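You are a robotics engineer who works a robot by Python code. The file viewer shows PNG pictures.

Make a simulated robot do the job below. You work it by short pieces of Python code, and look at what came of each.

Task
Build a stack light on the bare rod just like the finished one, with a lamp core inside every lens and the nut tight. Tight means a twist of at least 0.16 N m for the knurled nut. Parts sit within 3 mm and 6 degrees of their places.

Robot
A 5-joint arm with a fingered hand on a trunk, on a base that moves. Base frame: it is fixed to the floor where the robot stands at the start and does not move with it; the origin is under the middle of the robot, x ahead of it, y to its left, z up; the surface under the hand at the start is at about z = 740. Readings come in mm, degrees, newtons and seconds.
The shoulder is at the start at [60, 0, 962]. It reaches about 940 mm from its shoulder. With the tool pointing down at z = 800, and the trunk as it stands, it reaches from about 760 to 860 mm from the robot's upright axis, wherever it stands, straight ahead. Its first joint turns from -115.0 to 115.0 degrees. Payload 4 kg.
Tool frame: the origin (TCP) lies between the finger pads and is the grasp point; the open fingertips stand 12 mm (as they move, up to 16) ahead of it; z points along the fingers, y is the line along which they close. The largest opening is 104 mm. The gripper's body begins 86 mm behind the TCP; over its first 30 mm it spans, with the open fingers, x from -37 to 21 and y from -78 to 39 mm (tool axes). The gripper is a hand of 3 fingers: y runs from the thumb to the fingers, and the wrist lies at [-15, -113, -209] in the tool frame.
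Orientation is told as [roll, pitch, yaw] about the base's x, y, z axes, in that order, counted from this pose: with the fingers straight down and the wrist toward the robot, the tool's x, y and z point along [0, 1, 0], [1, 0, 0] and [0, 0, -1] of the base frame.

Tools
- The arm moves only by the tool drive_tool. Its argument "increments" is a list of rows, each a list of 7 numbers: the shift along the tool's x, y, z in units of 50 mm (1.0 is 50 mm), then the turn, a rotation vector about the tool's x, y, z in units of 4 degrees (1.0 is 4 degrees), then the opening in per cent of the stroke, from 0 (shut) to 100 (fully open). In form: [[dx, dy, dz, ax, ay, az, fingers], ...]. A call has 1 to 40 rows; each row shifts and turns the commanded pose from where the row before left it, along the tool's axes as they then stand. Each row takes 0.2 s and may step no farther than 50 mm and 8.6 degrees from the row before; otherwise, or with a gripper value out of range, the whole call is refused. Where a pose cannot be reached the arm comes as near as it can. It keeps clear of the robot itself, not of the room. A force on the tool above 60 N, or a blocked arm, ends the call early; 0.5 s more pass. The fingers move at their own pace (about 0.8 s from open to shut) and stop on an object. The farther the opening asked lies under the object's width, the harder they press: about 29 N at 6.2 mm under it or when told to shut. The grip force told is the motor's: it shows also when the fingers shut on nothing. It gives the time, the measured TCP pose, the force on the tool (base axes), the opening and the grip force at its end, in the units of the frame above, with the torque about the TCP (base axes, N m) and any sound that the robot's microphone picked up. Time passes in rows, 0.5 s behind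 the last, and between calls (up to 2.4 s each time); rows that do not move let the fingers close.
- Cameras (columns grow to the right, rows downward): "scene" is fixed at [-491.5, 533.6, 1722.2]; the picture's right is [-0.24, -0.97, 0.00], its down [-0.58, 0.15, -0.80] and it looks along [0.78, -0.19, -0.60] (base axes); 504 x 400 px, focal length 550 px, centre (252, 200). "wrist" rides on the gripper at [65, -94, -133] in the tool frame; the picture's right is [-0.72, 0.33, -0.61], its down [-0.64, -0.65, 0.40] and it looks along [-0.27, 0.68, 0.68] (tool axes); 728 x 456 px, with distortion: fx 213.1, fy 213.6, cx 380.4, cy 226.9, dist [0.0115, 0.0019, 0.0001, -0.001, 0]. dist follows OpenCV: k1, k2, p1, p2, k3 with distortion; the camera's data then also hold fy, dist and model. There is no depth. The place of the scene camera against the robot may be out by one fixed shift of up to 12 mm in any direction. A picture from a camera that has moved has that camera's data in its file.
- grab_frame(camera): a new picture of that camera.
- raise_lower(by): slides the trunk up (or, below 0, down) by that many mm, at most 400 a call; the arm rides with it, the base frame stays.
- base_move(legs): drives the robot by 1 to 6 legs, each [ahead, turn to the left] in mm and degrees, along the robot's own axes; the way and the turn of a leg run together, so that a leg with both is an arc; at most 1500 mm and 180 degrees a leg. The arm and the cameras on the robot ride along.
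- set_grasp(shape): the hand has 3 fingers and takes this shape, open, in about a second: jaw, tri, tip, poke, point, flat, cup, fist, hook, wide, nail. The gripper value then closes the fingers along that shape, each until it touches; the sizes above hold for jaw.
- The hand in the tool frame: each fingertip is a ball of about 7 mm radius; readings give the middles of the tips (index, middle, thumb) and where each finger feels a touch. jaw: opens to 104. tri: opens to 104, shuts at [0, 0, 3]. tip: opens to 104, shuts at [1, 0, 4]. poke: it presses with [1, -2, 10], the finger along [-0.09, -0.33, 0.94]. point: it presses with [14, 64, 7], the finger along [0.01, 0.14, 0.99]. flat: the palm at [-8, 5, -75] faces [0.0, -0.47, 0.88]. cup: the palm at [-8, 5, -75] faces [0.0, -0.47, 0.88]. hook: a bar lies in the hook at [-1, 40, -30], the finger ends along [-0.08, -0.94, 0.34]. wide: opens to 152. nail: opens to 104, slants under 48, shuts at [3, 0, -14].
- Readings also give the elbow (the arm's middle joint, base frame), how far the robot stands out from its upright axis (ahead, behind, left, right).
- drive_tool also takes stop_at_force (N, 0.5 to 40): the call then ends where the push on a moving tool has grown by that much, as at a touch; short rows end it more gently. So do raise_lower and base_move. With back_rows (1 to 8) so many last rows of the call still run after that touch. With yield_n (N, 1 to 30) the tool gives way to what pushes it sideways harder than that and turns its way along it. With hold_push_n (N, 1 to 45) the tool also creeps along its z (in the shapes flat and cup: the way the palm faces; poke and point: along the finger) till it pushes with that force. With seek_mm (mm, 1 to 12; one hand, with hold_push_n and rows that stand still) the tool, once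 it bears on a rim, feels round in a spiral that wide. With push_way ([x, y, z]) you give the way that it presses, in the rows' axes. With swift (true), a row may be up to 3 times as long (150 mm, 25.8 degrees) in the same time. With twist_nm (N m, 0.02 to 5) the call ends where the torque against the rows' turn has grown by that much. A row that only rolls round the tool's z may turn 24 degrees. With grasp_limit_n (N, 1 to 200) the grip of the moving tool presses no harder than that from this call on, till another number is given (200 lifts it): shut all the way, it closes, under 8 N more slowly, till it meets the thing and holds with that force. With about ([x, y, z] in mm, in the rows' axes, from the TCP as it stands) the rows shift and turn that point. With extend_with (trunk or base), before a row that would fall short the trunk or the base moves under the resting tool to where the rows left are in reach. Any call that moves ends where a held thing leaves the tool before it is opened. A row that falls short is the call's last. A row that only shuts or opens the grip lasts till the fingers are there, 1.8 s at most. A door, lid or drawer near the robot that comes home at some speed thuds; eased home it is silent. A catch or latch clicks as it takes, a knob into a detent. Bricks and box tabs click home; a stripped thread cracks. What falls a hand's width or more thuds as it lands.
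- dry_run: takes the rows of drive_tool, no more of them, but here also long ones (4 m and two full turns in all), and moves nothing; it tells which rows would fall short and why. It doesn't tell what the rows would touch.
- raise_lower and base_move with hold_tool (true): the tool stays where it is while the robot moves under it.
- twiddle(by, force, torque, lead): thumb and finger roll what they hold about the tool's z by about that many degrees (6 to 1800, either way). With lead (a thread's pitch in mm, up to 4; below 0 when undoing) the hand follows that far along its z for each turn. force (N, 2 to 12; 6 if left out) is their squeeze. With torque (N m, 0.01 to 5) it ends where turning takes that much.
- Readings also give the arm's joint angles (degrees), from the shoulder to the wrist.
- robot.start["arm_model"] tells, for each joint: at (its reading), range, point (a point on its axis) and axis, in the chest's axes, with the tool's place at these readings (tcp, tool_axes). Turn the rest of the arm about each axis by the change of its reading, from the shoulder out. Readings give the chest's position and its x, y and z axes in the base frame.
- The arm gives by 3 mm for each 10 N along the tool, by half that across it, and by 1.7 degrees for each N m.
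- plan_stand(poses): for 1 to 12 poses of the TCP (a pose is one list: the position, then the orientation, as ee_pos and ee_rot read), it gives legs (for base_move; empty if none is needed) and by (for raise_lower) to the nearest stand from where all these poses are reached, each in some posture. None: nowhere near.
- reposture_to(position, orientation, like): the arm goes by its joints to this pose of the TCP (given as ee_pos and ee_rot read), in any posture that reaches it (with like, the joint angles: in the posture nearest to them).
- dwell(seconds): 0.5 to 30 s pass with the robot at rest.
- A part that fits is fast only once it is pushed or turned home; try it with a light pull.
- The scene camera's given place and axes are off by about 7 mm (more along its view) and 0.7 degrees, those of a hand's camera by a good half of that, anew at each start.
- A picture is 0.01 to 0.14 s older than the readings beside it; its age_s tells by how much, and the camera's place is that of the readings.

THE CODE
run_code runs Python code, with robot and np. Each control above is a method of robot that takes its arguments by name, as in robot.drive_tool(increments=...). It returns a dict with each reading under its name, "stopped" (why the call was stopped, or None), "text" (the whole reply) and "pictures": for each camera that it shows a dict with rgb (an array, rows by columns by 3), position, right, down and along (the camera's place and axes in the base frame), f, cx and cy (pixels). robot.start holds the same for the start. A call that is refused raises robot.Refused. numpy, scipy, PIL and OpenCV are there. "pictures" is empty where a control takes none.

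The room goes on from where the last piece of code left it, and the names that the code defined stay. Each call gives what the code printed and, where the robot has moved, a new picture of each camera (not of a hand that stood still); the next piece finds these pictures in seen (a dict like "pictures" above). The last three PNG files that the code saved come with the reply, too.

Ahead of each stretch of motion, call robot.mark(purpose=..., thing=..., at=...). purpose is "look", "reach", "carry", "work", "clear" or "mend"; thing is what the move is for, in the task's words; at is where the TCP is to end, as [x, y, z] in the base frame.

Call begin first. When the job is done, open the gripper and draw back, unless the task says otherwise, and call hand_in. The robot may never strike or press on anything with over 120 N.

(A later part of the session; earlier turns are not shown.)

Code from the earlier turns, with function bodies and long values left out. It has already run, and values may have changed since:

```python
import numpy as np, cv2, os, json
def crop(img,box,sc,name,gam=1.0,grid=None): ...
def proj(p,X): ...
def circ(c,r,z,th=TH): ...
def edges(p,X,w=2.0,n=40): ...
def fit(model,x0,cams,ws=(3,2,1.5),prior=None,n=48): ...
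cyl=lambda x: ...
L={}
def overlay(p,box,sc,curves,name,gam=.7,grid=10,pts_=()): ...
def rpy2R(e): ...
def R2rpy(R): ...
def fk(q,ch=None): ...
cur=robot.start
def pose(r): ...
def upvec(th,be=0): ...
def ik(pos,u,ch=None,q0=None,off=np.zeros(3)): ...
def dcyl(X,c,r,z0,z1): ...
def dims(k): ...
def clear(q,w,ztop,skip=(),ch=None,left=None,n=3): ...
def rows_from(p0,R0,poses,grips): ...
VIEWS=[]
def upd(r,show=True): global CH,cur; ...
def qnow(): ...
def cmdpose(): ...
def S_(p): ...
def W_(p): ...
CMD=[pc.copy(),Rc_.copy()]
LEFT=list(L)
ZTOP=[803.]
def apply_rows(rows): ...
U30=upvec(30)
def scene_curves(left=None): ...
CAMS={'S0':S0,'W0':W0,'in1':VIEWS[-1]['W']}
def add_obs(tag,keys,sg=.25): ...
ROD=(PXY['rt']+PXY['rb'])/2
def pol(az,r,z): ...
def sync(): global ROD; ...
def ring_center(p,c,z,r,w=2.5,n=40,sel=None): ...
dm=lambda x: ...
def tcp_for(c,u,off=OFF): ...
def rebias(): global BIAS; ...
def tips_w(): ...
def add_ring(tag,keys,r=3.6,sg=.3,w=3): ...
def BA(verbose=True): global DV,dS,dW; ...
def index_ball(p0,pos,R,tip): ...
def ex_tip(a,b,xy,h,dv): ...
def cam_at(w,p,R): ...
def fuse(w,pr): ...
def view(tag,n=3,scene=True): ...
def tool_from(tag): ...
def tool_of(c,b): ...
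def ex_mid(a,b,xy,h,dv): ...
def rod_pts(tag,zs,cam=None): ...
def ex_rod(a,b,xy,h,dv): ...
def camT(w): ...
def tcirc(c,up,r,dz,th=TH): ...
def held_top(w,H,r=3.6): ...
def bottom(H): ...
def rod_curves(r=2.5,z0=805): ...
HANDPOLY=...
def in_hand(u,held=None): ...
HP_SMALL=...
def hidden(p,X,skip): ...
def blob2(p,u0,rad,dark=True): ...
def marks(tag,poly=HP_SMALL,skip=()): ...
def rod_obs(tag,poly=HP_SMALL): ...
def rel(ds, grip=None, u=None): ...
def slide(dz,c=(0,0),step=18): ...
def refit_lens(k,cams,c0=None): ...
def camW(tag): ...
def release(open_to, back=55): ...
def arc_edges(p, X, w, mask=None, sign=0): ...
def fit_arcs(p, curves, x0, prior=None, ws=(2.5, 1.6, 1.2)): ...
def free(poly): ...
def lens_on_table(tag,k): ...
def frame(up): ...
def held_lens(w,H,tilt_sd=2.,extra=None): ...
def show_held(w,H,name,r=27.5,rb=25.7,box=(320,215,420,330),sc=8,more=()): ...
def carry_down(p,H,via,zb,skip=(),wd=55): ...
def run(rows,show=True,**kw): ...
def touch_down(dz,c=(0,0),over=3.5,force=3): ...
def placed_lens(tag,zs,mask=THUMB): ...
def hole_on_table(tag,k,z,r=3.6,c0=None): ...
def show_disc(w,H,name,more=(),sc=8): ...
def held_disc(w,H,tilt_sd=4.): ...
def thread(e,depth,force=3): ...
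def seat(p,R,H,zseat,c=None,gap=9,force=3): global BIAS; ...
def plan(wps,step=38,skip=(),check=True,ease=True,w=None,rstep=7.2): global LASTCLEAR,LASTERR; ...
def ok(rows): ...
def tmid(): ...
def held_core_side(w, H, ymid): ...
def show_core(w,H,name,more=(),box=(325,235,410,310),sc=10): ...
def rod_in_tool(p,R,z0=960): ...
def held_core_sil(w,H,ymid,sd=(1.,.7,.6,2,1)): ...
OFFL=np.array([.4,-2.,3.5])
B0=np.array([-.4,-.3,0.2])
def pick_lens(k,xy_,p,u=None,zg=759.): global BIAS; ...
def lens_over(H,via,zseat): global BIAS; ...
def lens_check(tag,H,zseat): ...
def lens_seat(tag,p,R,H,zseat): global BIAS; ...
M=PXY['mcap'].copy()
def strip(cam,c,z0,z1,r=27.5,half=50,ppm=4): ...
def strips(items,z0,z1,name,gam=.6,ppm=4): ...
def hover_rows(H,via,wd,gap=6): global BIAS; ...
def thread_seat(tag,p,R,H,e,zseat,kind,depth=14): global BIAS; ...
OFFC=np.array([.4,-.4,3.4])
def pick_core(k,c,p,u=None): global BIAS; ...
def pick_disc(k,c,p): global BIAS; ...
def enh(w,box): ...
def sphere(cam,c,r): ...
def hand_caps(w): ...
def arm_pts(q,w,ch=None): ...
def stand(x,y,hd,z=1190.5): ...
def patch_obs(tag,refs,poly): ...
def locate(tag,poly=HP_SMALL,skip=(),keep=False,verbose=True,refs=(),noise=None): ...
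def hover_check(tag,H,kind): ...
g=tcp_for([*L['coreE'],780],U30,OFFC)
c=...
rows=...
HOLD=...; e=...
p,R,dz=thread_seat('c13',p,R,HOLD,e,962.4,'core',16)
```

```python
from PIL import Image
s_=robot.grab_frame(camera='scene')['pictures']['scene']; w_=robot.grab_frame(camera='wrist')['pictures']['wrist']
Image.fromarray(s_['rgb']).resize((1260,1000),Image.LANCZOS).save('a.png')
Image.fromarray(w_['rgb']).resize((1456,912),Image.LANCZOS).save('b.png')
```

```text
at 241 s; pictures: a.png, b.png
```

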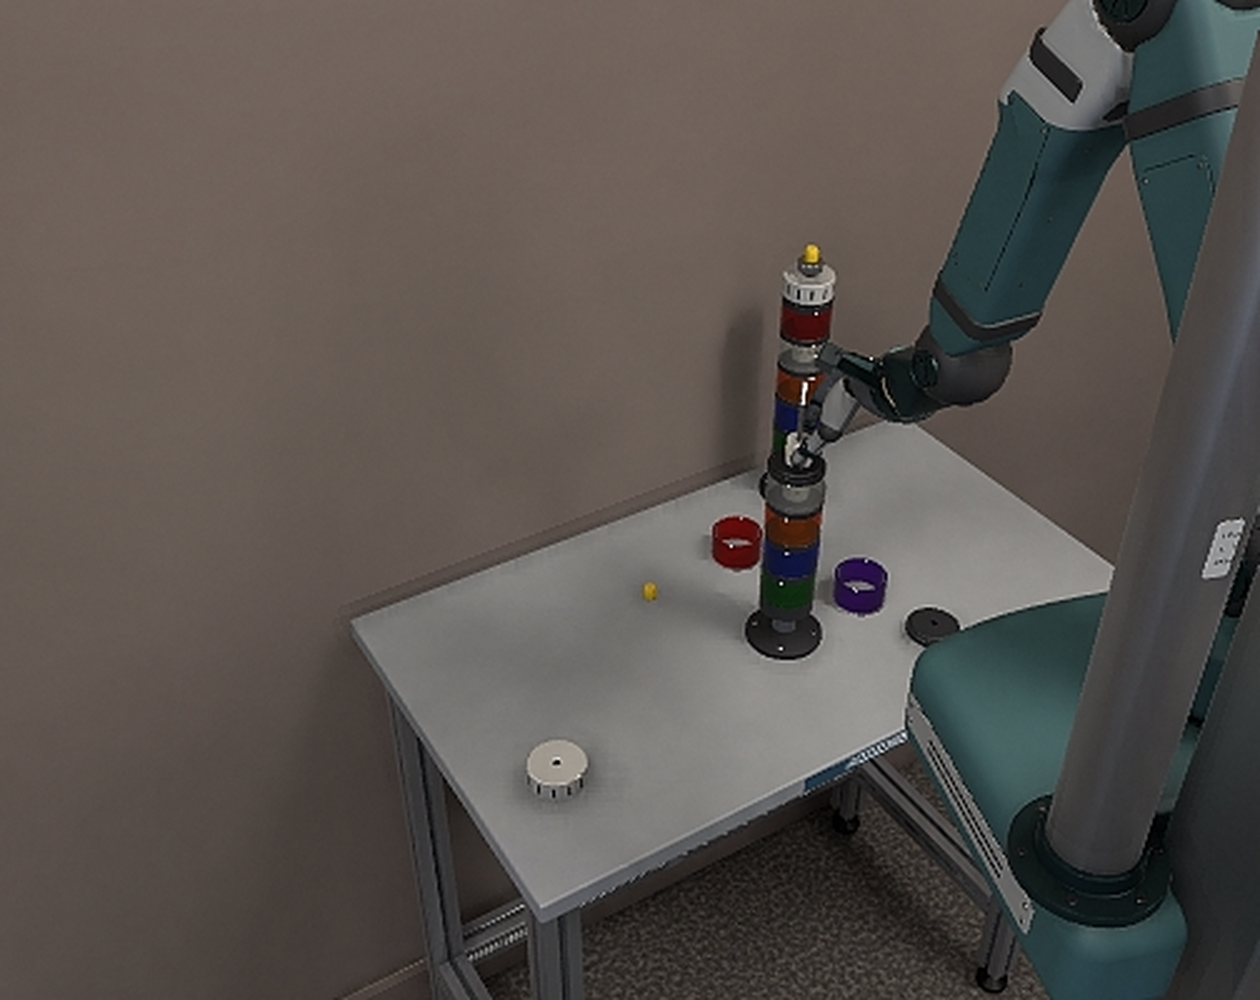

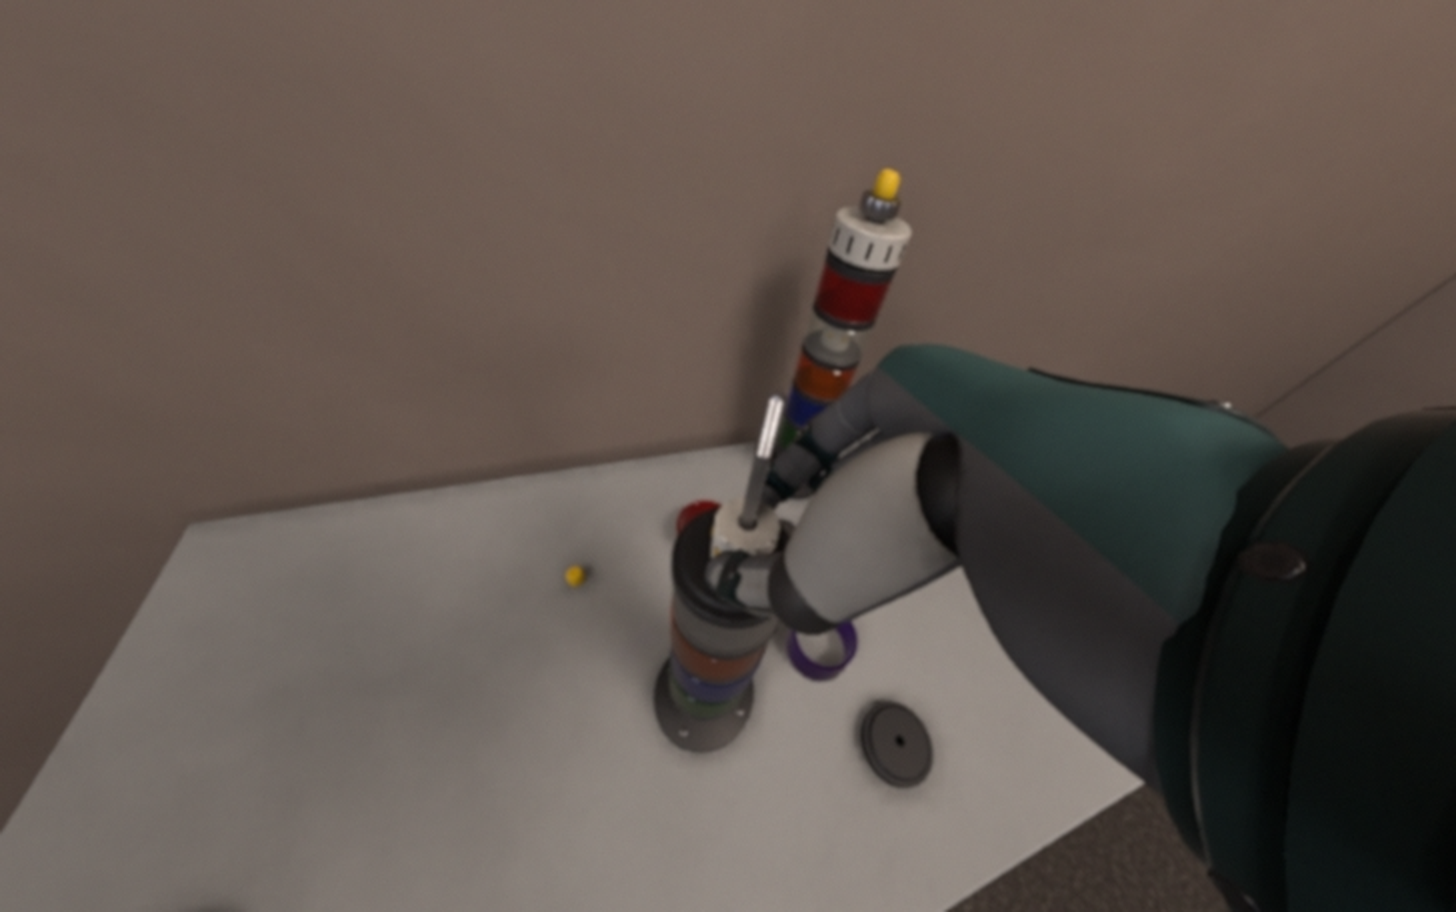

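```python
V={v['tag']:v for v in VIEWS}
def floor_map(c,z=0,ext=(-500,1100,-1300,700),mm=2.5):
    xs=np.arange(ext[1],ext[0],-mm); ys=np.arange(ext[3],ext[2],-mm); YY,XX=np.meshgrid(ys,xs)
    X=np.c_[XX.ravel(),YY.ravel(),np.full(XX.size,z)]; dep=(X-c['position'])@c['along']; 
    uv=proj(c,X); uv[dep<50]=-10
    im=cv2.remap(c['rgb'],uv[:,0].reshape(XX.shape).astype(np.float32),uv[:,1].reshape(XX.shape).astype(np.float32),cv2.INTER_LINEAR)
    im=(255*(im/255.)**.6).astype(np.uint8)
    P=lambda x,y:(int((ext[3]-y)/mm),int((ext[1]-x)/mm))
    for r in (286,326,434): cv2.circle(im,P(0,0),int(r/mm),(255,255,0),1)
    cv2.line(im,P(234,448),P(468,-276),(0,255,255),1)
    for y in range(-1200,700,200): cv2.putText(im,str(y),P(ext[0]+30,y+40),0,.4,(0,255,0),1); cv2.line(im,P(ext[0],y),P(ext[0]+25,y),(0,255,0),1)
    for x in range(-400,1100,200): cv2.putText(im,str(x),P(x,ext[3]),0,.4,(0,255,0),1)
    return im
for t in V:
    c=camW(t); 
    if t in('in1','in2','in3','p2','g2','p11','g_clear','p13','g_coreE','p10'): print(t,c['position'],c['along'])
w0=robot.start['pictures']['wrist']; print(w0['position'],w0['along'])
Image.fromarray(np.vstack([np.hstack([floor_map(S_(s_)),floor_map(W_(w0))]),np.hstack([floor_map(camW('p2')),floor_map(camW('p11'))])])).save('a.png')
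g=lambda im:(255*(im/255.)**.6).astype(np.uint8)
Image.fromarray(np.vstack([np.hstack([g(w0['rgb']),g(CAMS['p2']['rgb'])]),np.hstack([g(CAMS['p11']['rgb']),g(CAMS['p13']['rgb'])])])).save('b.png')
Image.fromarray(g(robot.start['pictures']['scene']['rgb'])).resize((1260,1000),Image.LANCZOS).save('c.png')
```

```text
in1 [ 357.86  140.23 1204.12] [ 0.67 -0.16 -0.72]
in2 [339.38 150.9  940.14] [ 0.68 -0.12 -0.72]
in3 [273.24 148.72 928.29] [ 0.69 -0.08 -0.72]
p2 [440.01 -80.73 937.74] [ 0.47 -0.51 -0.72]
g2 [440.7  -80.47 907.75] [ 0.47 -0.51 -0.72]
p10 [615.67  44.06 929.5 ] [ 0.61 -0.32 -0.72]
p11 [593.36 -37.31 937.77] [ 0.55 -0.41 -0.72]
g_clear [591.47 -37.24 907.72] [ 0.55 -0.41 -0.72]
p13 [716.21 -56.78 927.8 ] [ 0.56 -0.41 -0.72]
g_coreE [718.42 -57.15 904.52] [ 0.56 -0.41 -0.73]
[ 456.4   72.  1327.1] [ 0.68 -0.28 -0.68]
at 241 s; pictures: a.png, b.png, c.png
```

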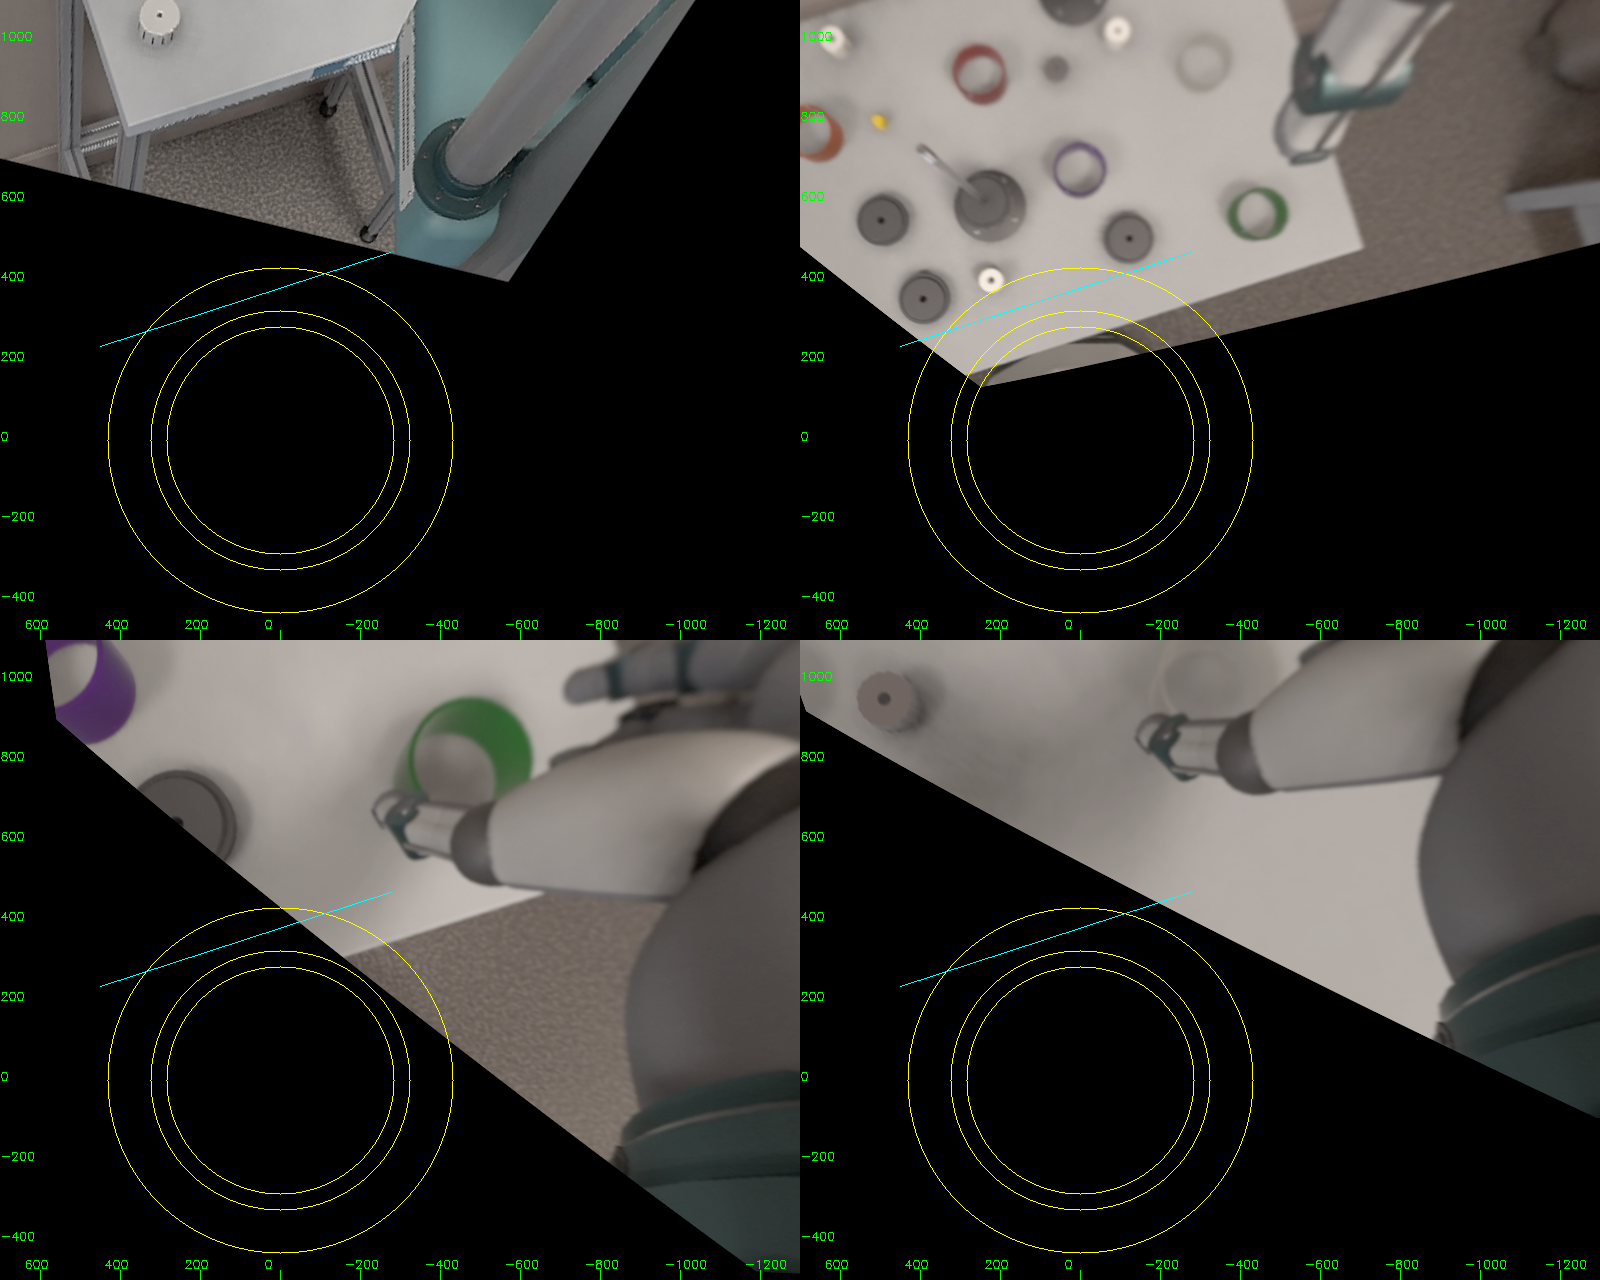

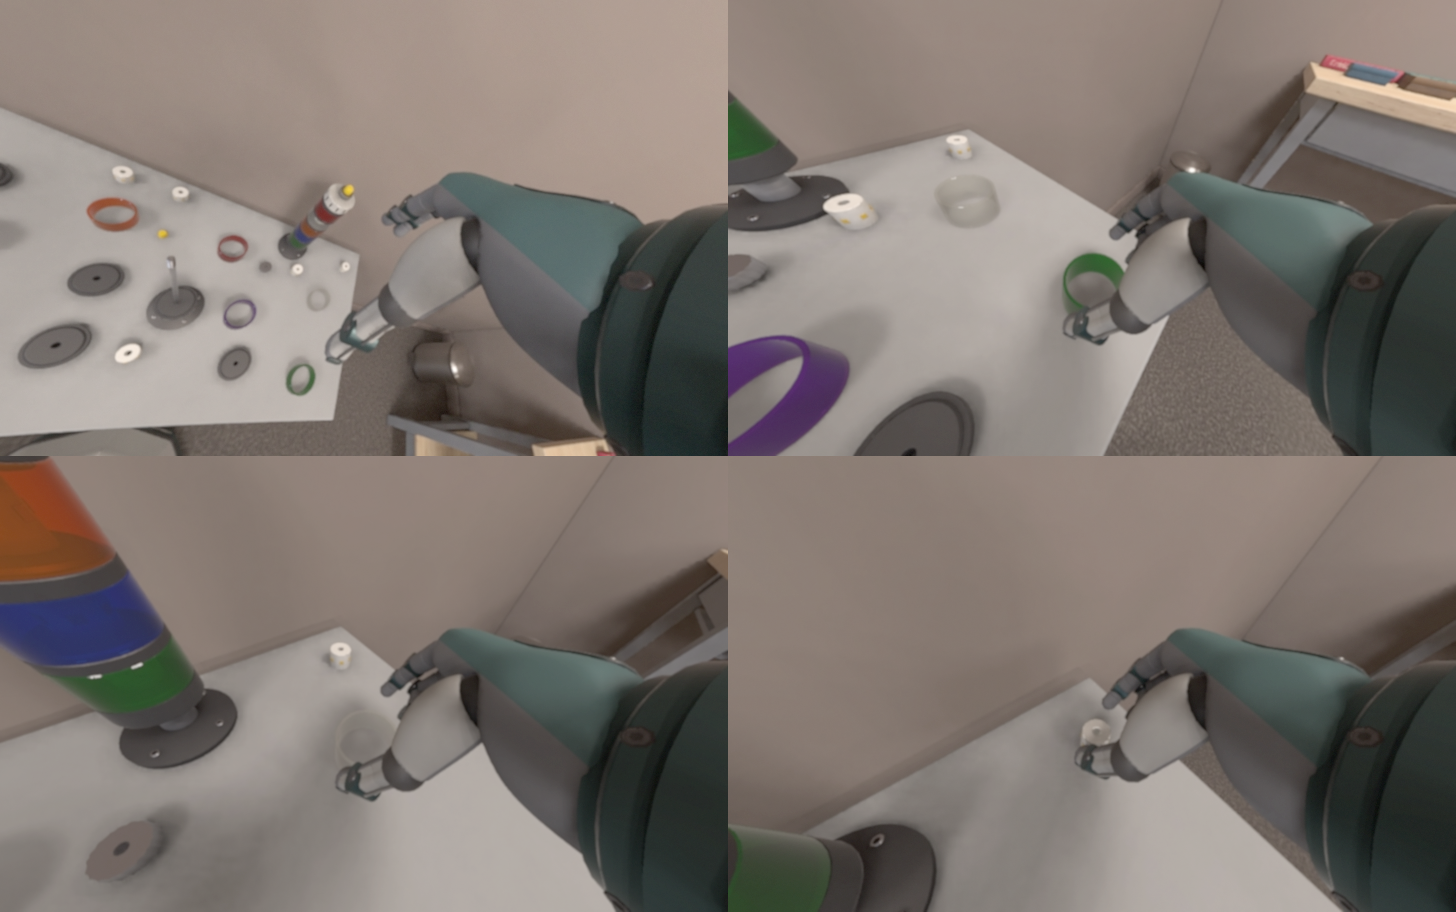

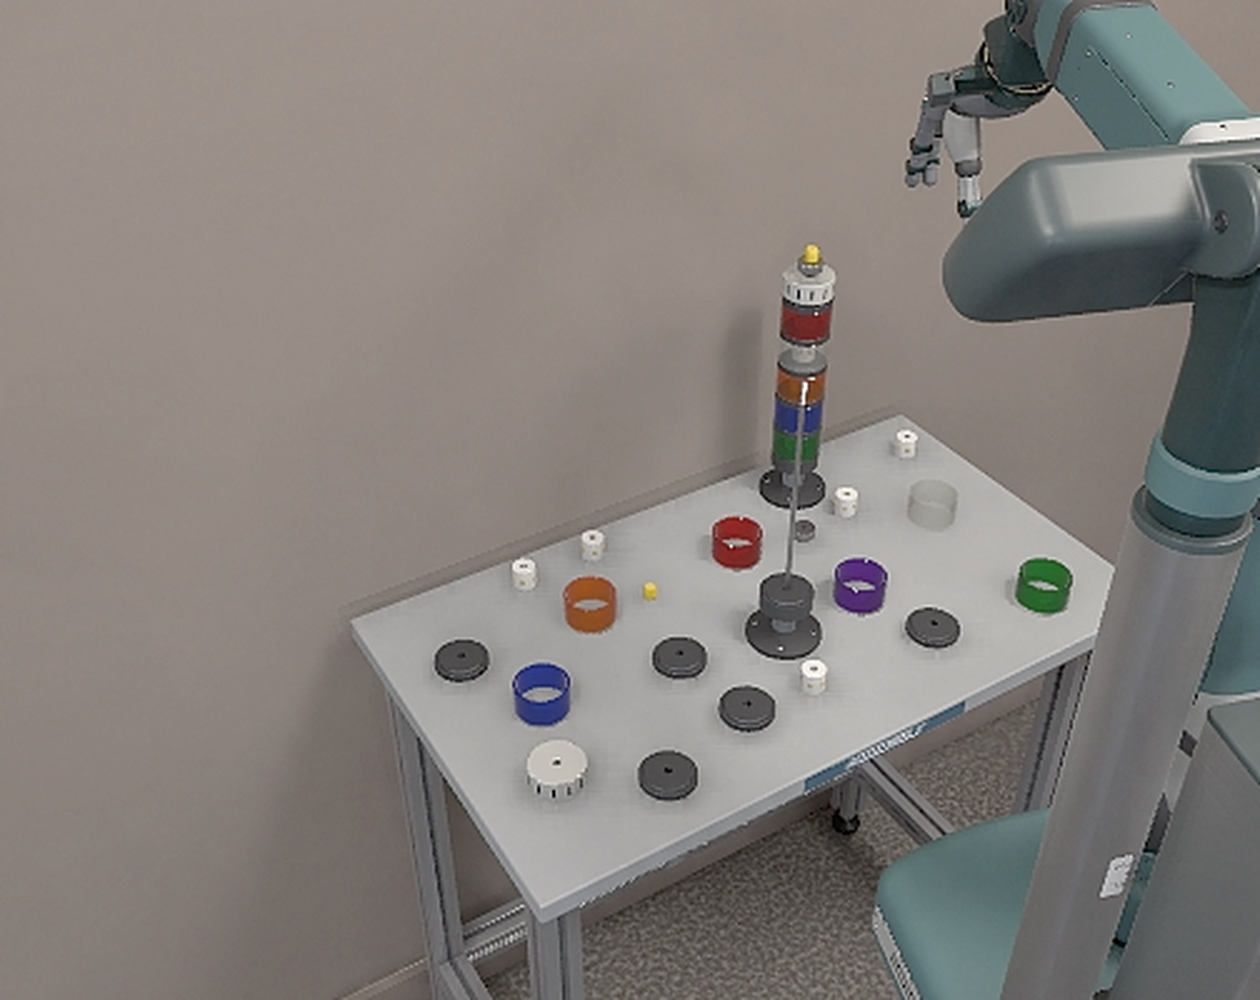

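```python
ZTOP[0]=963
def test(ch):
    out=[]
    for k,z,us,w,off,zt in (('red',759,[(30,0),(30,10),(20,10),(15,0),(0,0),(40,0)],70,OFFL,987),('nut',750,[(0,0)],40,OFFC,1027),('d3',749.4,[(30,0),(0,0)],70,OFFL,991),('buz',753,[(0,0),(30,0),(-30,0)],70,OFFL,1002)):
        for th,be in us:
            q,e=ik([*L[k],z],upvec(th,be),ch,None,off)
            out.append('   %s %s err %.1f q %s %s'%(k,(th,be),e,q.round(0),clear(q,w,zt,(k,),ch,[x for x in LEFT if x!='red' or k=='red'],2)))
    return out
for hd,d in ((105,340),(108,400),(108,460)):
    x,y=-d*np.cos(np.radians(hd)),-d*np.sin(np.radians(hd)); print(hd,d,round(x),round(y))
    print('\n'.join(test(stand(x,y,hd))))
```

```text
105 340 88 -328
   red (30, 0) err 0.0 q [ 72.  79.  70. -15.  44.] [(-4, 'stack', 'cam'), (21, 'rod', 'cam')]
   red (30, 10) err 0.0 q [73. 79. 66. -3. 53.] [(24, 'stack', 'cam'), (33, 'model', 'palm')]
   red (20, 10) err 0.0 q [72. 80. 58.  9. 39.] [(27, 'stack', 'cam'), (37, 'model', 'palm')]
   red (15, 0) err 0.0 q [72. 79. 63. -2. 24.] [(-6, 'stack', 'cam'), (19, 'rod', 'cam')]
   red (0, 0) err 0.0 q [71. 80. 58.  5. -0.] [(-23, 'stack', 'cam'), (2, 'rod', 'cam')]
   red (40, 0) err 0.0 q [ 73.  80.  73. -26.  54.] [(-5, 'stack', 'cam'), (20, 'rod', 'cam')]
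   nut (0, 0) err 0.0 q [77. 76. 70. -3. -0.] [(20, 'model', 'palm'), (22, 'stack', 'cam')]
   d3 (30, 0) err 0.0 q [ 77.  68. 119. -54.  44.] [(30, 'purple', 'f1'), (109, 'flange', 'f1')]
   d3 (0, 0) err 0.0 q [ 75.  62. 115. -35.  -0.] [(8, 'purple', 'f1'), (81, 'flange', 'f1')]
   buz (0, 0) err 0.0 q [40. 86. 46. 11. -0.] [(152, 'stack', 'fore'), (177, 'rod', 'fore')]
   buz (30, 0) err 0.0 q [ 42.  83.  61. -10.  44.] [(135, 'stack', 'fore'), (159, 'rod', 'fore')]
   buz (-30, 0) err 0.0 q [ 38.  83.  57.  -7. -44.] [(175, 'stack', 'fore'), (200, 'rod', 'fore')]
108 400 124 -380
   red (30, 0) err 0.0 q [ 70.  80.  68. -14.  44.] [(-1, 'stack', 'cam'), (23, 'rod', 'cam')]
   red (30, 10) err 0.0 q [71. 80. 63. -1. 53.] [(24, 'stack', 'cam'), (30, 'model', 'palm')]
   red (20, 10) err 0.0 q [70. 82. 55. 11. 39.] [(25, 'stack', 'cam'), (37, 'model', 'palm')]
   red (15, 0) err 0.0 q [70. 80. 61. -0. 24.] [(-7, 'stack', 'cam'), (17, 'rod', 'cam')]
   red (0, 0) err 0.0 q [69. 81. 56.  6. -0.] [(-24, 'stack', 'cam'), (0, 'rod', 'cam')]
   red (40, 0) err 0.0 q [ 71.  81.  71. -24.  54.] [(2, 'stack', 'cam'), (26, 'rod', 'cam')]
   nut (0, 0) err 0.0 q [74. 76. 70. -3. -0.] [(20, 'model', 'palm'), (25, 'mfl', 'f1')]
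   d3 (30, 0) err 0.0 q [ 73.  68. 119. -53.  44.] [(25, 'purple', 'f1'), (103, 'flange', 'f1')]
   d3 (0, 0) err 0.0 q [ 70.  62. 115. -34.  -0.] [(7, 'purple', 'f1'), (76, 'flange', 'f1')]
   buz (0, 0) err 4.0 q [ 39. 102.  12.  28.   0.] [(139, 'stack', 'fore'), (164, 'rod', 'fore')]
   buz (30, 0) err 0.0 q [41. 90. 45. -1. 44.] [(122, 'stack', 'fore'), (147, 'rod', 'fore')]
   buz (-30, 0) err 0.0 q [ 37.  91.  39.   3. -44.] [(162, 'stack', 'fore'), (187, 'rod', 'fore')]
108 460 142 -437
   red (30, 0) err 0.0 q [66. 83. 59. -9. 44.] [(3, 'stack', 'cam'), (27, 'rod', 'cam')]
   red (30, 10) err 0.0 q [66. 84. 53.  4. 53.] [(25, 'stack', 'cam'), (28, 'model', 'palm')]
   red (20, 10) err 0.0 q [66. 87. 42. 18. 39.] [(24, 'stack', 'cam'), (37, 'model', 'palm')]
   red (15, 0) err 0.0 q [65. 85. 50.  6. 24.] [(-7, 'stack', 'cam'), (18, 'rod', 'cam')]
   red (0, 0) err 0.0 q [64. 87. 43. 13. -0.] [(-21, 'stack', 'cam'), (3, 'rod', 'cam')]
   red (40, 0) err 0.0 q [ 66.  84.  63. -19.  54.] [(8, 'stack', 'cam'), (33, 'model', 'palm')]
   nut (0, 0) err 0.0 q [70. 79. 64.  1. -0.] [(21, 'model', 'palm'), (27, 'mfl', 'f1')]
   d3 (30, 0) err 0.0 q [ 66.  68. 114. -49.  44.] [(21, 'purple', 'f1'), (98, 'flange', 'f1')]
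   d3 (0, 0) err 0.0 q [ 64.  63. 110. -30.  -0.] [(9, 'purple', 'f1'), (72, 'flange', 'f1')]
   buz (0, 0) err 44.1 q [ 37. 102.  12.  25.   1.] [(129, 'stack', 'fore'), (154, 'rod', 'fore')]
   buz (30, 0) err 15.6 q [ 38. 105.  12.  15.  44.] [(112, 'stack', 'fore'), (137, 'rod', 'fore')]
   buz (-30, 0) err 23.6 q [ 35. 104.  12.  16. -44.] [(154, 'stack', 'fore'), (178, 'rod', 'fore')]
at 241 s; pictures: none, as the robot has not moved
```

```python
p,R=tool_from('c13c'); BIAS=CMD[0]-p
tgt=pol(-66,455,1110)
robot.mark(purpose='clear',thing='lamp core',at=[float(v) for v in tgt])
run(release(40))
a=p-R[:,2]*32
rows=plan([(a,U30,40),(pol(-2,455,1050),U30,48),(pol(-20,455,1090),U30,60),(pol(-45,455,1107),U30,66),(tgt,U30,68)],step=46,rstep=8)
print(LASTCLEAR)
if ok(rows) and LASTCLEAR[0][0]>3: run(rows)
print(cur['text'])
```

```text
t 241.9 pos [510.9, 136.6, 978.3] [30.2, 0.3, -21.3] F [-0.1, -0.3, 0.2] T [0.01, 0.01, 0.0] open 42.3 ff 0.1 touch None   ['mean force: [0.53, 0.1, 0.68]'] cmd-meas [0.46 0.48 1.73]
rows 18 ikerr 0.00 clear [(6, 'stack', 'f1', 0.0), (16, 'rod', 'f1', 0.0), (178, 'model', 'f1', 0.11), (387, 'd3', 'th', 0.64)]
[(6, 'stack', 'f1', 0.0), (16, 'rod', 'f1', 0.0), (178, 'model', 'f1', 0.11), (387, 'd3', 'th', 0.64)]
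t 246.0 pos [244.9, -415.3, 1111.2] [30.0, 0.3, -104.1] F [0.0, 0.0, 0.2] T [-0.02, 0.0, -0.01] open 69.8 ff 0.1 touch None    cmd-meas [-0.86  0.64 -0.37]
t: 246.0
ee_pos: [244.9, -415.3, 1111.2]
ee_rot: [30.0, 0.3, -104.1]
force: [0.0, 0.0, 0.2]
torque: [-0.02, 0.0, -0.01]
opening: 69.8
finger_force: 0.1
shape: tip
fingertips: [[-0.4, 41.5, 4.2], [-7.4, -2.3, -47.6], [0.2, -42.2, 3.4]]
joint angles: [70.4, -0.6, 0.0, 139.7, 0.0, -5.1, 44.0]
elbow: [73.3, -32.1, 1529.9]
joints allow a turn about the tool's z of: [0.0, 0.0]
trunk travel left (down, up): [-704.0, 286.0]
robot x, y, heading: [-0.7, -1.9, -0.1]
stands out: [286.0, 286.0, 326.0, 469.0]
chest position: [-0.4, 1.3, 1190.4]
chest axes: [[1.0, 0.0, 0.0], [0.0, 1.0, 0.0001], [0.0, -0.0001, 1.0]]
at 246 s; pictures: scene, wrist
```

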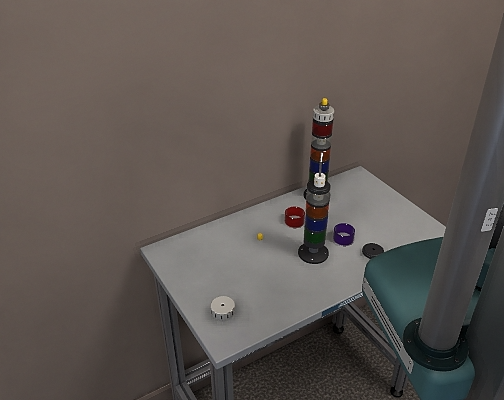

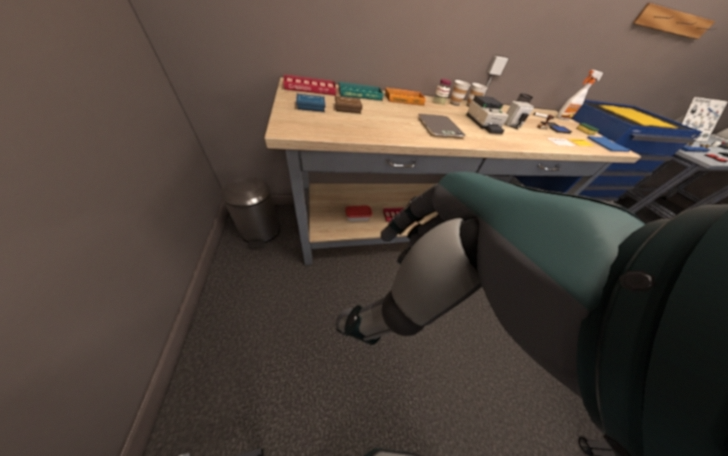

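```python
robot.mark(purpose='reach',thing='red lens',at=[653.8,146.8,790.])
r=upd(robot.base_move(legs=[[0,105],[-340,0]]))
print(r['text'])
CMD[0],CMD[1]=cmdpose(); print(CMD[0]-pose(cur)[0])
```

```text
t 252.6 pos [421.4, 34.2, 1112.7] rot [29.7, 0.2, 1.8] F [0.8, 0.0, 0.6] T [-0.07, -0.04, 0.0] open 69.8 ff 0.0 stopped None
    fingertips: [[-0.4, 41.5, 4.2], [-9.3, -2.8, -47.7], [0.2, -42.2, 3.4]]
t: 252.6
ee_pos: [421.4, 34.2, 1112.7]
ee_rot: [29.7, 0.2, 1.8]
force: [0.8, 0.0, 0.6]
torque: [-0.07, -0.04, 0.0]
opening: 69.8
finger_force: 0.0
shape: tip
fingertips: [[-0.4, 41.5, 4.2], [-9.3, -2.8, -47.7], [0.2, -42.2, 3.4]]
joint angles: [70.5, -0.7, 0.0, 139.8, 0.0, -5.2, 43.8]
elbow: [99.6, -237.2, 1532.7]
trunk travel left (down, up): [-704.0, 286.0]
robot x, y, heading: [87.1, -316.4, 105.7]
stands out: [286.0, 286.0, 326.0, 469.0]
chest position: [87.0, -313.7, 1190.3]
chest axes: [[-0.2712, 0.9625, -0.0012], [-0.9625, -0.2712, 0.0], [-0.0003, 0.0012, 1.0]]
[-0.11 -2.1  -0.01]
at 253 s; pictures: scene, wrist
```

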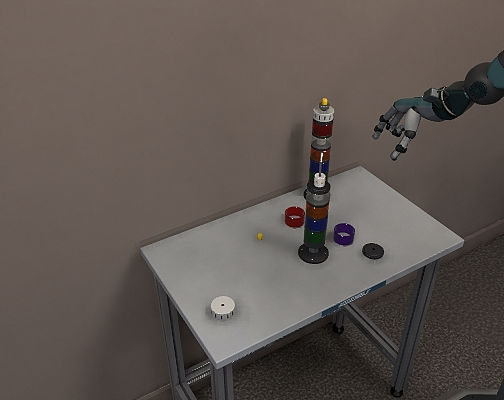

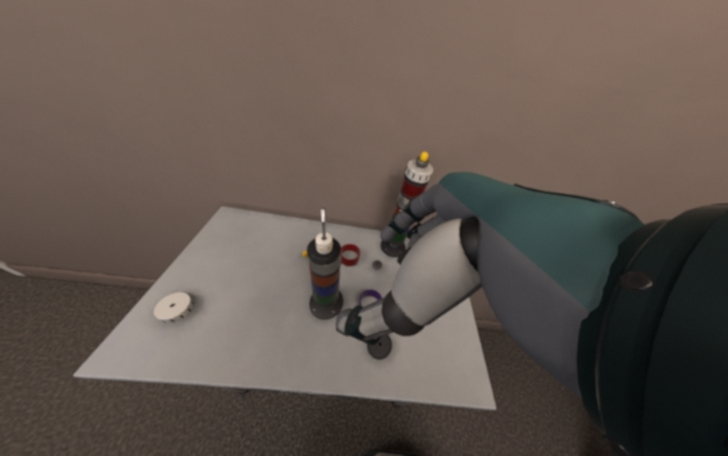

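```python
ZTOP[0]=987
w,s_=view('b1',n=6)
c=W_(w)
def cv_all(left=None):
    out=[(circ(ROD,27.5,963),(255,255,0)),(circ(ROD,12.5,987),(255,0,0)),(np.array([[*ROD,z] for z in np.arange(990,1050,4.)]),(0,255,0)),(circ(ROD,40,745),(255,255,0)),(circ(M,40,745),(255,255,0)),(circ(M,27.5,1026.5),(255,0,0)),(circ(M,7,1058),(255,0,0))]
    for k in (left or LEFT):
        r,h=dims(k); h={'buz':22.6,'d3':14.6}.get(k,h); out.append((circ(L[k],r,740+h),(0,255,255)))
    return out
overlay(c,(140,140,460,380),4,cv_all(),'a.png',.7,20)
print(pose(cur)[0], fk(qnow())[0], CMD[0], VIEWS[-1]['pose'][0])
```

```text
[ 421.4   34.2 1112.7] [ 420.31   34.13 1112.15] [ 421.29   32.1  1112.69] [ 421.03   33.51 1112.21]
at 253 s; pictures: a.png
```

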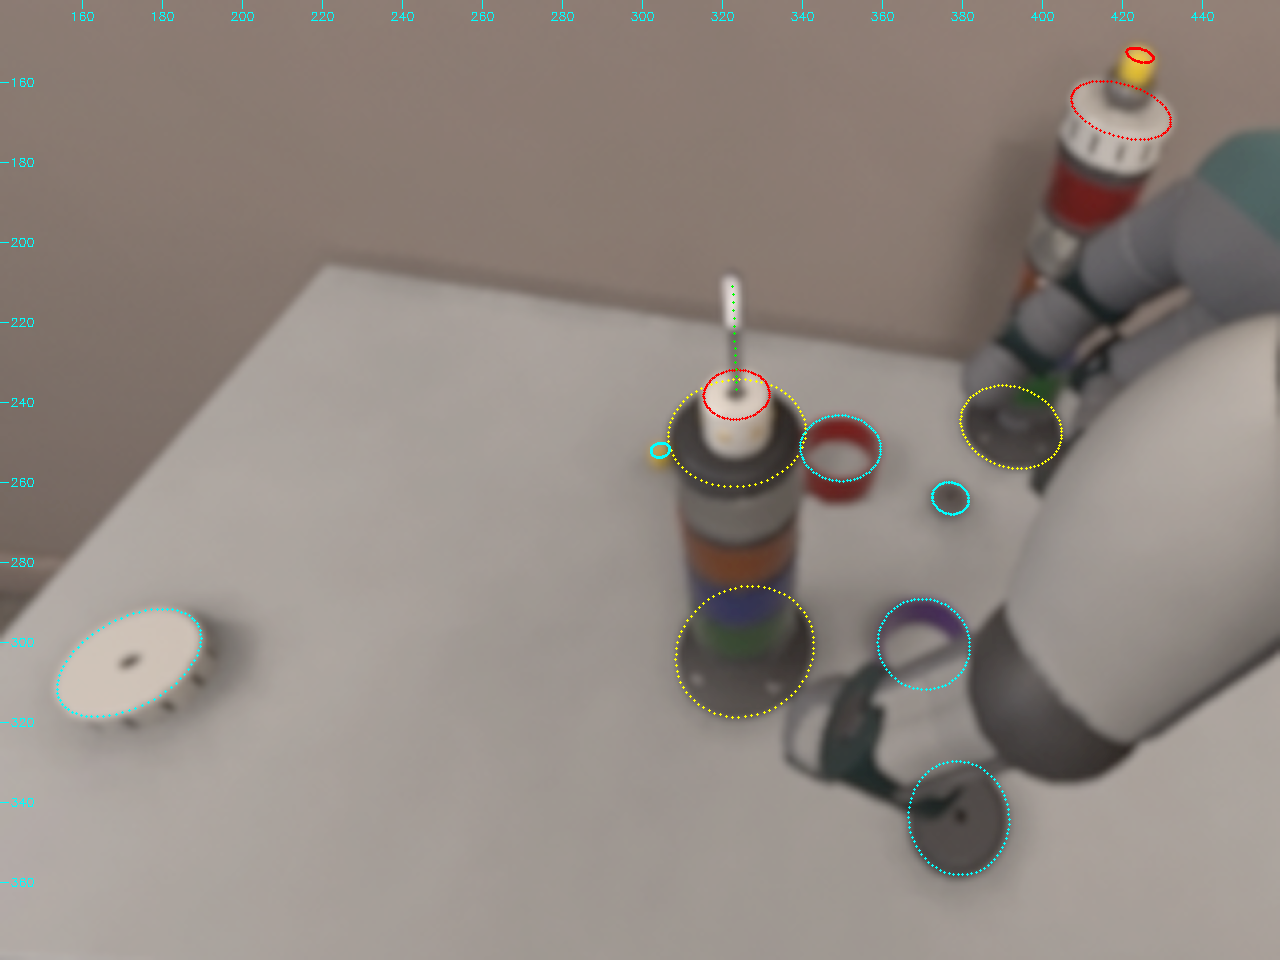

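```python
p,R=locate('b1',HP_SMALL,noise=[1.5,.2]); print(p,CMD[0]-p)
print(lens_on_table('b1','red'))
BIAS=B0.copy()
for th,be in ((30,6),(30,8),(30,10),(30,12),(27,10),(35,10)):
    u=upvec(th,be); g=tcp_for([*L['red'],759],u,OFFL); q,e=ik(g,u)
    print(th,be,g,q.round(0),clear(q,70,987,('red',),None,LEFT,4), 'up+60',clear(ik(g+[0,0,60],u)[0],70,987,('red',),None,LEFT,2))
UR=upvec(30,10); g=tcp_for([*L['red'],759],UR,OFFL)
for via in ([([500,10,1040],U30,None),([590,50,930],UR,None),([640,125,830],UR,None)],[([520,20,1040],UR,None),([615,70,930],UR,None),([648,130,835],UR,None)],[([530,10,1030],UR,None),([625,60,910],UR,None),([650,125,825],UR,None)]):
    rows=plan(via+[(g+[0,0,30],UR,68)],step=44,skip=('red',))
```

```text
landmark off: d3 [-4.84 -2.56]
  locate b1 d [ 0.28 -0.06  0.   -0.   -0.05 -0.03] marks ['buz', 's1', 's2'] [] rod 0 rms 0.13
[ 421.22   33.15 1112.32] [ 0.06 -1.05  0.37]
(array([653.49, 145.98,  27.48,  27.74, 771.47]), np.float64(0.08569662612798555), [45, 22])
30 6 [655.87 144.52 761.61] [74. 78. 70. -9. 49.] [(12, 'stack', 'cam'), (36, 'model', 'palm'), (37, 'rod', 'cam'), (42, 'nut', 'f2')] up+60 [(12, 'stack', 'cam'), (36, 'model', 'palm')]
30 8 [655.89 144.46 761.53] [74. 78. 69. -6. 51.] [(18, 'stack', 'cam'), (35, 'model', 'palm'), (41, 'nut', 'f2'), (42, 'rod', 'cam')] up+60 [(18, 'stack', 'cam'), (35, 'model', 'palm')]
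30 10 [655.91 144.38 761.44] [74. 78. 68. -4. 53.] [(24, 'stack', 'cam'), (34, 'model', 'palm'), (40, 'nut', 'f2'), (48, 'rod', 'cam')] up+60 [(24, 'stack', 'cam'), (34, 'model', 'palm')]
30 12 [655.92 144.31 761.35] [74. 78. 67. -2. 55.] [(30, 'stack', 'cam'), (32, 'model', 'palm'), (38, 'nut', 'f2'), (49, 'mfl', 'f1')] up+60 [(30, 'stack', 'cam'), (32, 'model', 'palm')]
27 10 [656.05 144.63 761.54] [74. 78. 66. -0. 49.] [(26, 'stack', 'cam'), (33, 'model', 'palm'), (43, 'nut', 'f2'), (50, 'rod', 'cam')] up+60 [(26, 'stack', 'cam'), (33, 'model', 'palm')]
35 10 [655.67 144.03 761.25] [ 74.  78.  71. -10.  59.] [(20, 'stack', 'cam'), (34, 'nut', 'f2'), (35, 'model', 'palm'), (45, 'rod', 'cam')] up+60 [(20, 'stack', 'cam'), (35, 'model', 'palm')]
rows 12 ikerr 0.00 clear [(11, 'stack', 'cam', 0.89), (29, 'rod', 'cam', 0.83), (34, 'model', 'palm', 1.0)]
rows 13 ikerr 0.00 clear [(18, 'stack', 'cam', 0.91), (34, 'model', 'palm', 0.94), (37, 'rod', 'cam', 0.77)]
rows 13 ikerr 0.00 clear [(19, 'stack', 'cam', 0.92), (29, 'model', 'f1', 0.78), (42, 'rod', 'cam', 0.89)]
at 253 s; pictures: none, as the robot has not moved
```

```python
UR=upvec(28,10); g=tcp_for([*L['red'],759],UR,OFFL)
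best=None
for v2 in ([615,55,915],[620,70,920],[625,75,905]):
  for v3 in ([658,122,830],[661,130,835],[657,115,825]):
    rows=plan([([520,15,1035],UR,None),(v2,UR,None),(v3,UR,None),(g+[1,0,36],UR,68)],step=42,check=True)
    m=min(c[0] for c in LASTCLEAR if c[1]!='red')
    if best is None or m>best[0]: best=(m,v2,v3)
print(best)
rows=plan([([520,15,1035],UR,None),(best[1],UR,None),(best[2],UR,None),(g+[1,0,36],UR,68)],step=38)
robot.mark(purpose='reach',thing='red lens',at=[float(v) for v in g])
if ok(rows) and best[0]>=20:
    run(rows)
    w,s_=view('p14'); p,R=locate('p14',HANDPOLY,noise=[1.,.12]); print(p,CMD[0]-p)
    x=lens_on_table('p14','red'); print(x)
    overlay(camW('p14'),(200,100,560,400),3,[(circ(x[0][:2],27.4,771.7),(0,255,0)),(circ(x[0][:2],25,740.3),(0,255,255)),(circ(L['cap'],7,753),(0,255,255)),(circ(M,40,745),(255,255,0))],'a.png',.7,20)
    crop(s_['rgb'],(250,130,380,260),7,'b.png',.7,10)
```

```text
rows 13 ikerr 0.00 clear [(15, 'red', 'f1', 1.0), (21, 'model', 'f1', 0.83), (26, 'stack', 'cam', 0.94), (51, 'rod', 'cam', 0.77)]
rows 13 ikerr 0.00 clear [(15, 'red', 'f1', 1.0), (21, 'model', 'palm', 0.86), (26, 'stack', 'cam', 1.0), (50, 'rod', 'cam', 0.74)]
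rows 13 ikerr 0.00 clear [(15, 'red', 'f1', 1.0), (19, 'model', 'f1', 0.83), (25, 'stack', 'cam', 0.97), (53, 'rod', 'cam', 0.77)]
rows 13 ikerr 0.00 clear [(15, 'red', 'f1', 1.0), (22, 'model', 'palm', 0.89), (26, 'stack', 'cam', 0.94), (47, 'rod', 'cam', 0.74)]
rows 13 ikerr 0.00 clear [(15, 'red', 'f1', 1.0), (22, 'model', 'palm', 0.86), (26, 'stack', 'cam', 1.0), (46, 'rod', 'cam', 0.74)]
rows 13 ikerr 0.00 clear [(15, 'red', 'f1', 1.0), (21, 'model', 'f1', 0.83), (25, 'stack', 'cam', 0.97), (48, 'rod', 'cam', 0.74)]
rows 13 ikerr 0.00 clear [(15, 'red', 'f1', 1.0), (22, 'model', 'palm', 0.89), (26, 'stack', 'cam', 0.94), (46, 'rod', 'cam', 0.74)]
rows 13 ikerr 0.00 clear [(15, 'red', 'f1', 1.0), (22, 'model', 'palm', 0.86), (26, 'stack', 'cam', 1.0), (46, 'rod', 'cam', 0.74)]
rows 13 ikerr 0.00 clear [(15, 'red', 'f1', 1.0), (21, 'model', 'f1', 0.86), (25, 'stack', 'cam', 0.97), (47, 'rod', 'cam', 0.71)]
(22, [620, 70, 920], [658, 122, 830])
rows 14 ikerr 0.00 clear [(15, 'red', 'f1', 1.0), (22, 'model', 'palm', 0.89), (26, 'stack', 'cam', 0.94), (47, 'rod', 'cam', 0.74)]
t 255.9 pos [656.6, 145.6, 796.7] [28.0, 10.3, -7.1] F [-0.3, -0.5, 0.1] T [-0.06, 0.03, 0.03] open 69.9 ff 0.1 touch None    cmd-meas [-0.   -1.37  1.02]
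  locate p14 d [0. 0. 0. 0. 0. 0.] marks [] [] rod 0 rms 0.00
[656.8  145.3  797.23] [-0.21 -1.06  0.49]
(array([654.38, 147.27,  27.52,  25.58, 772.01]), np.float64(0.07087153643624822), [33, 22])
at 256 s; pictures: scene, wrist, a.png, b.png
```

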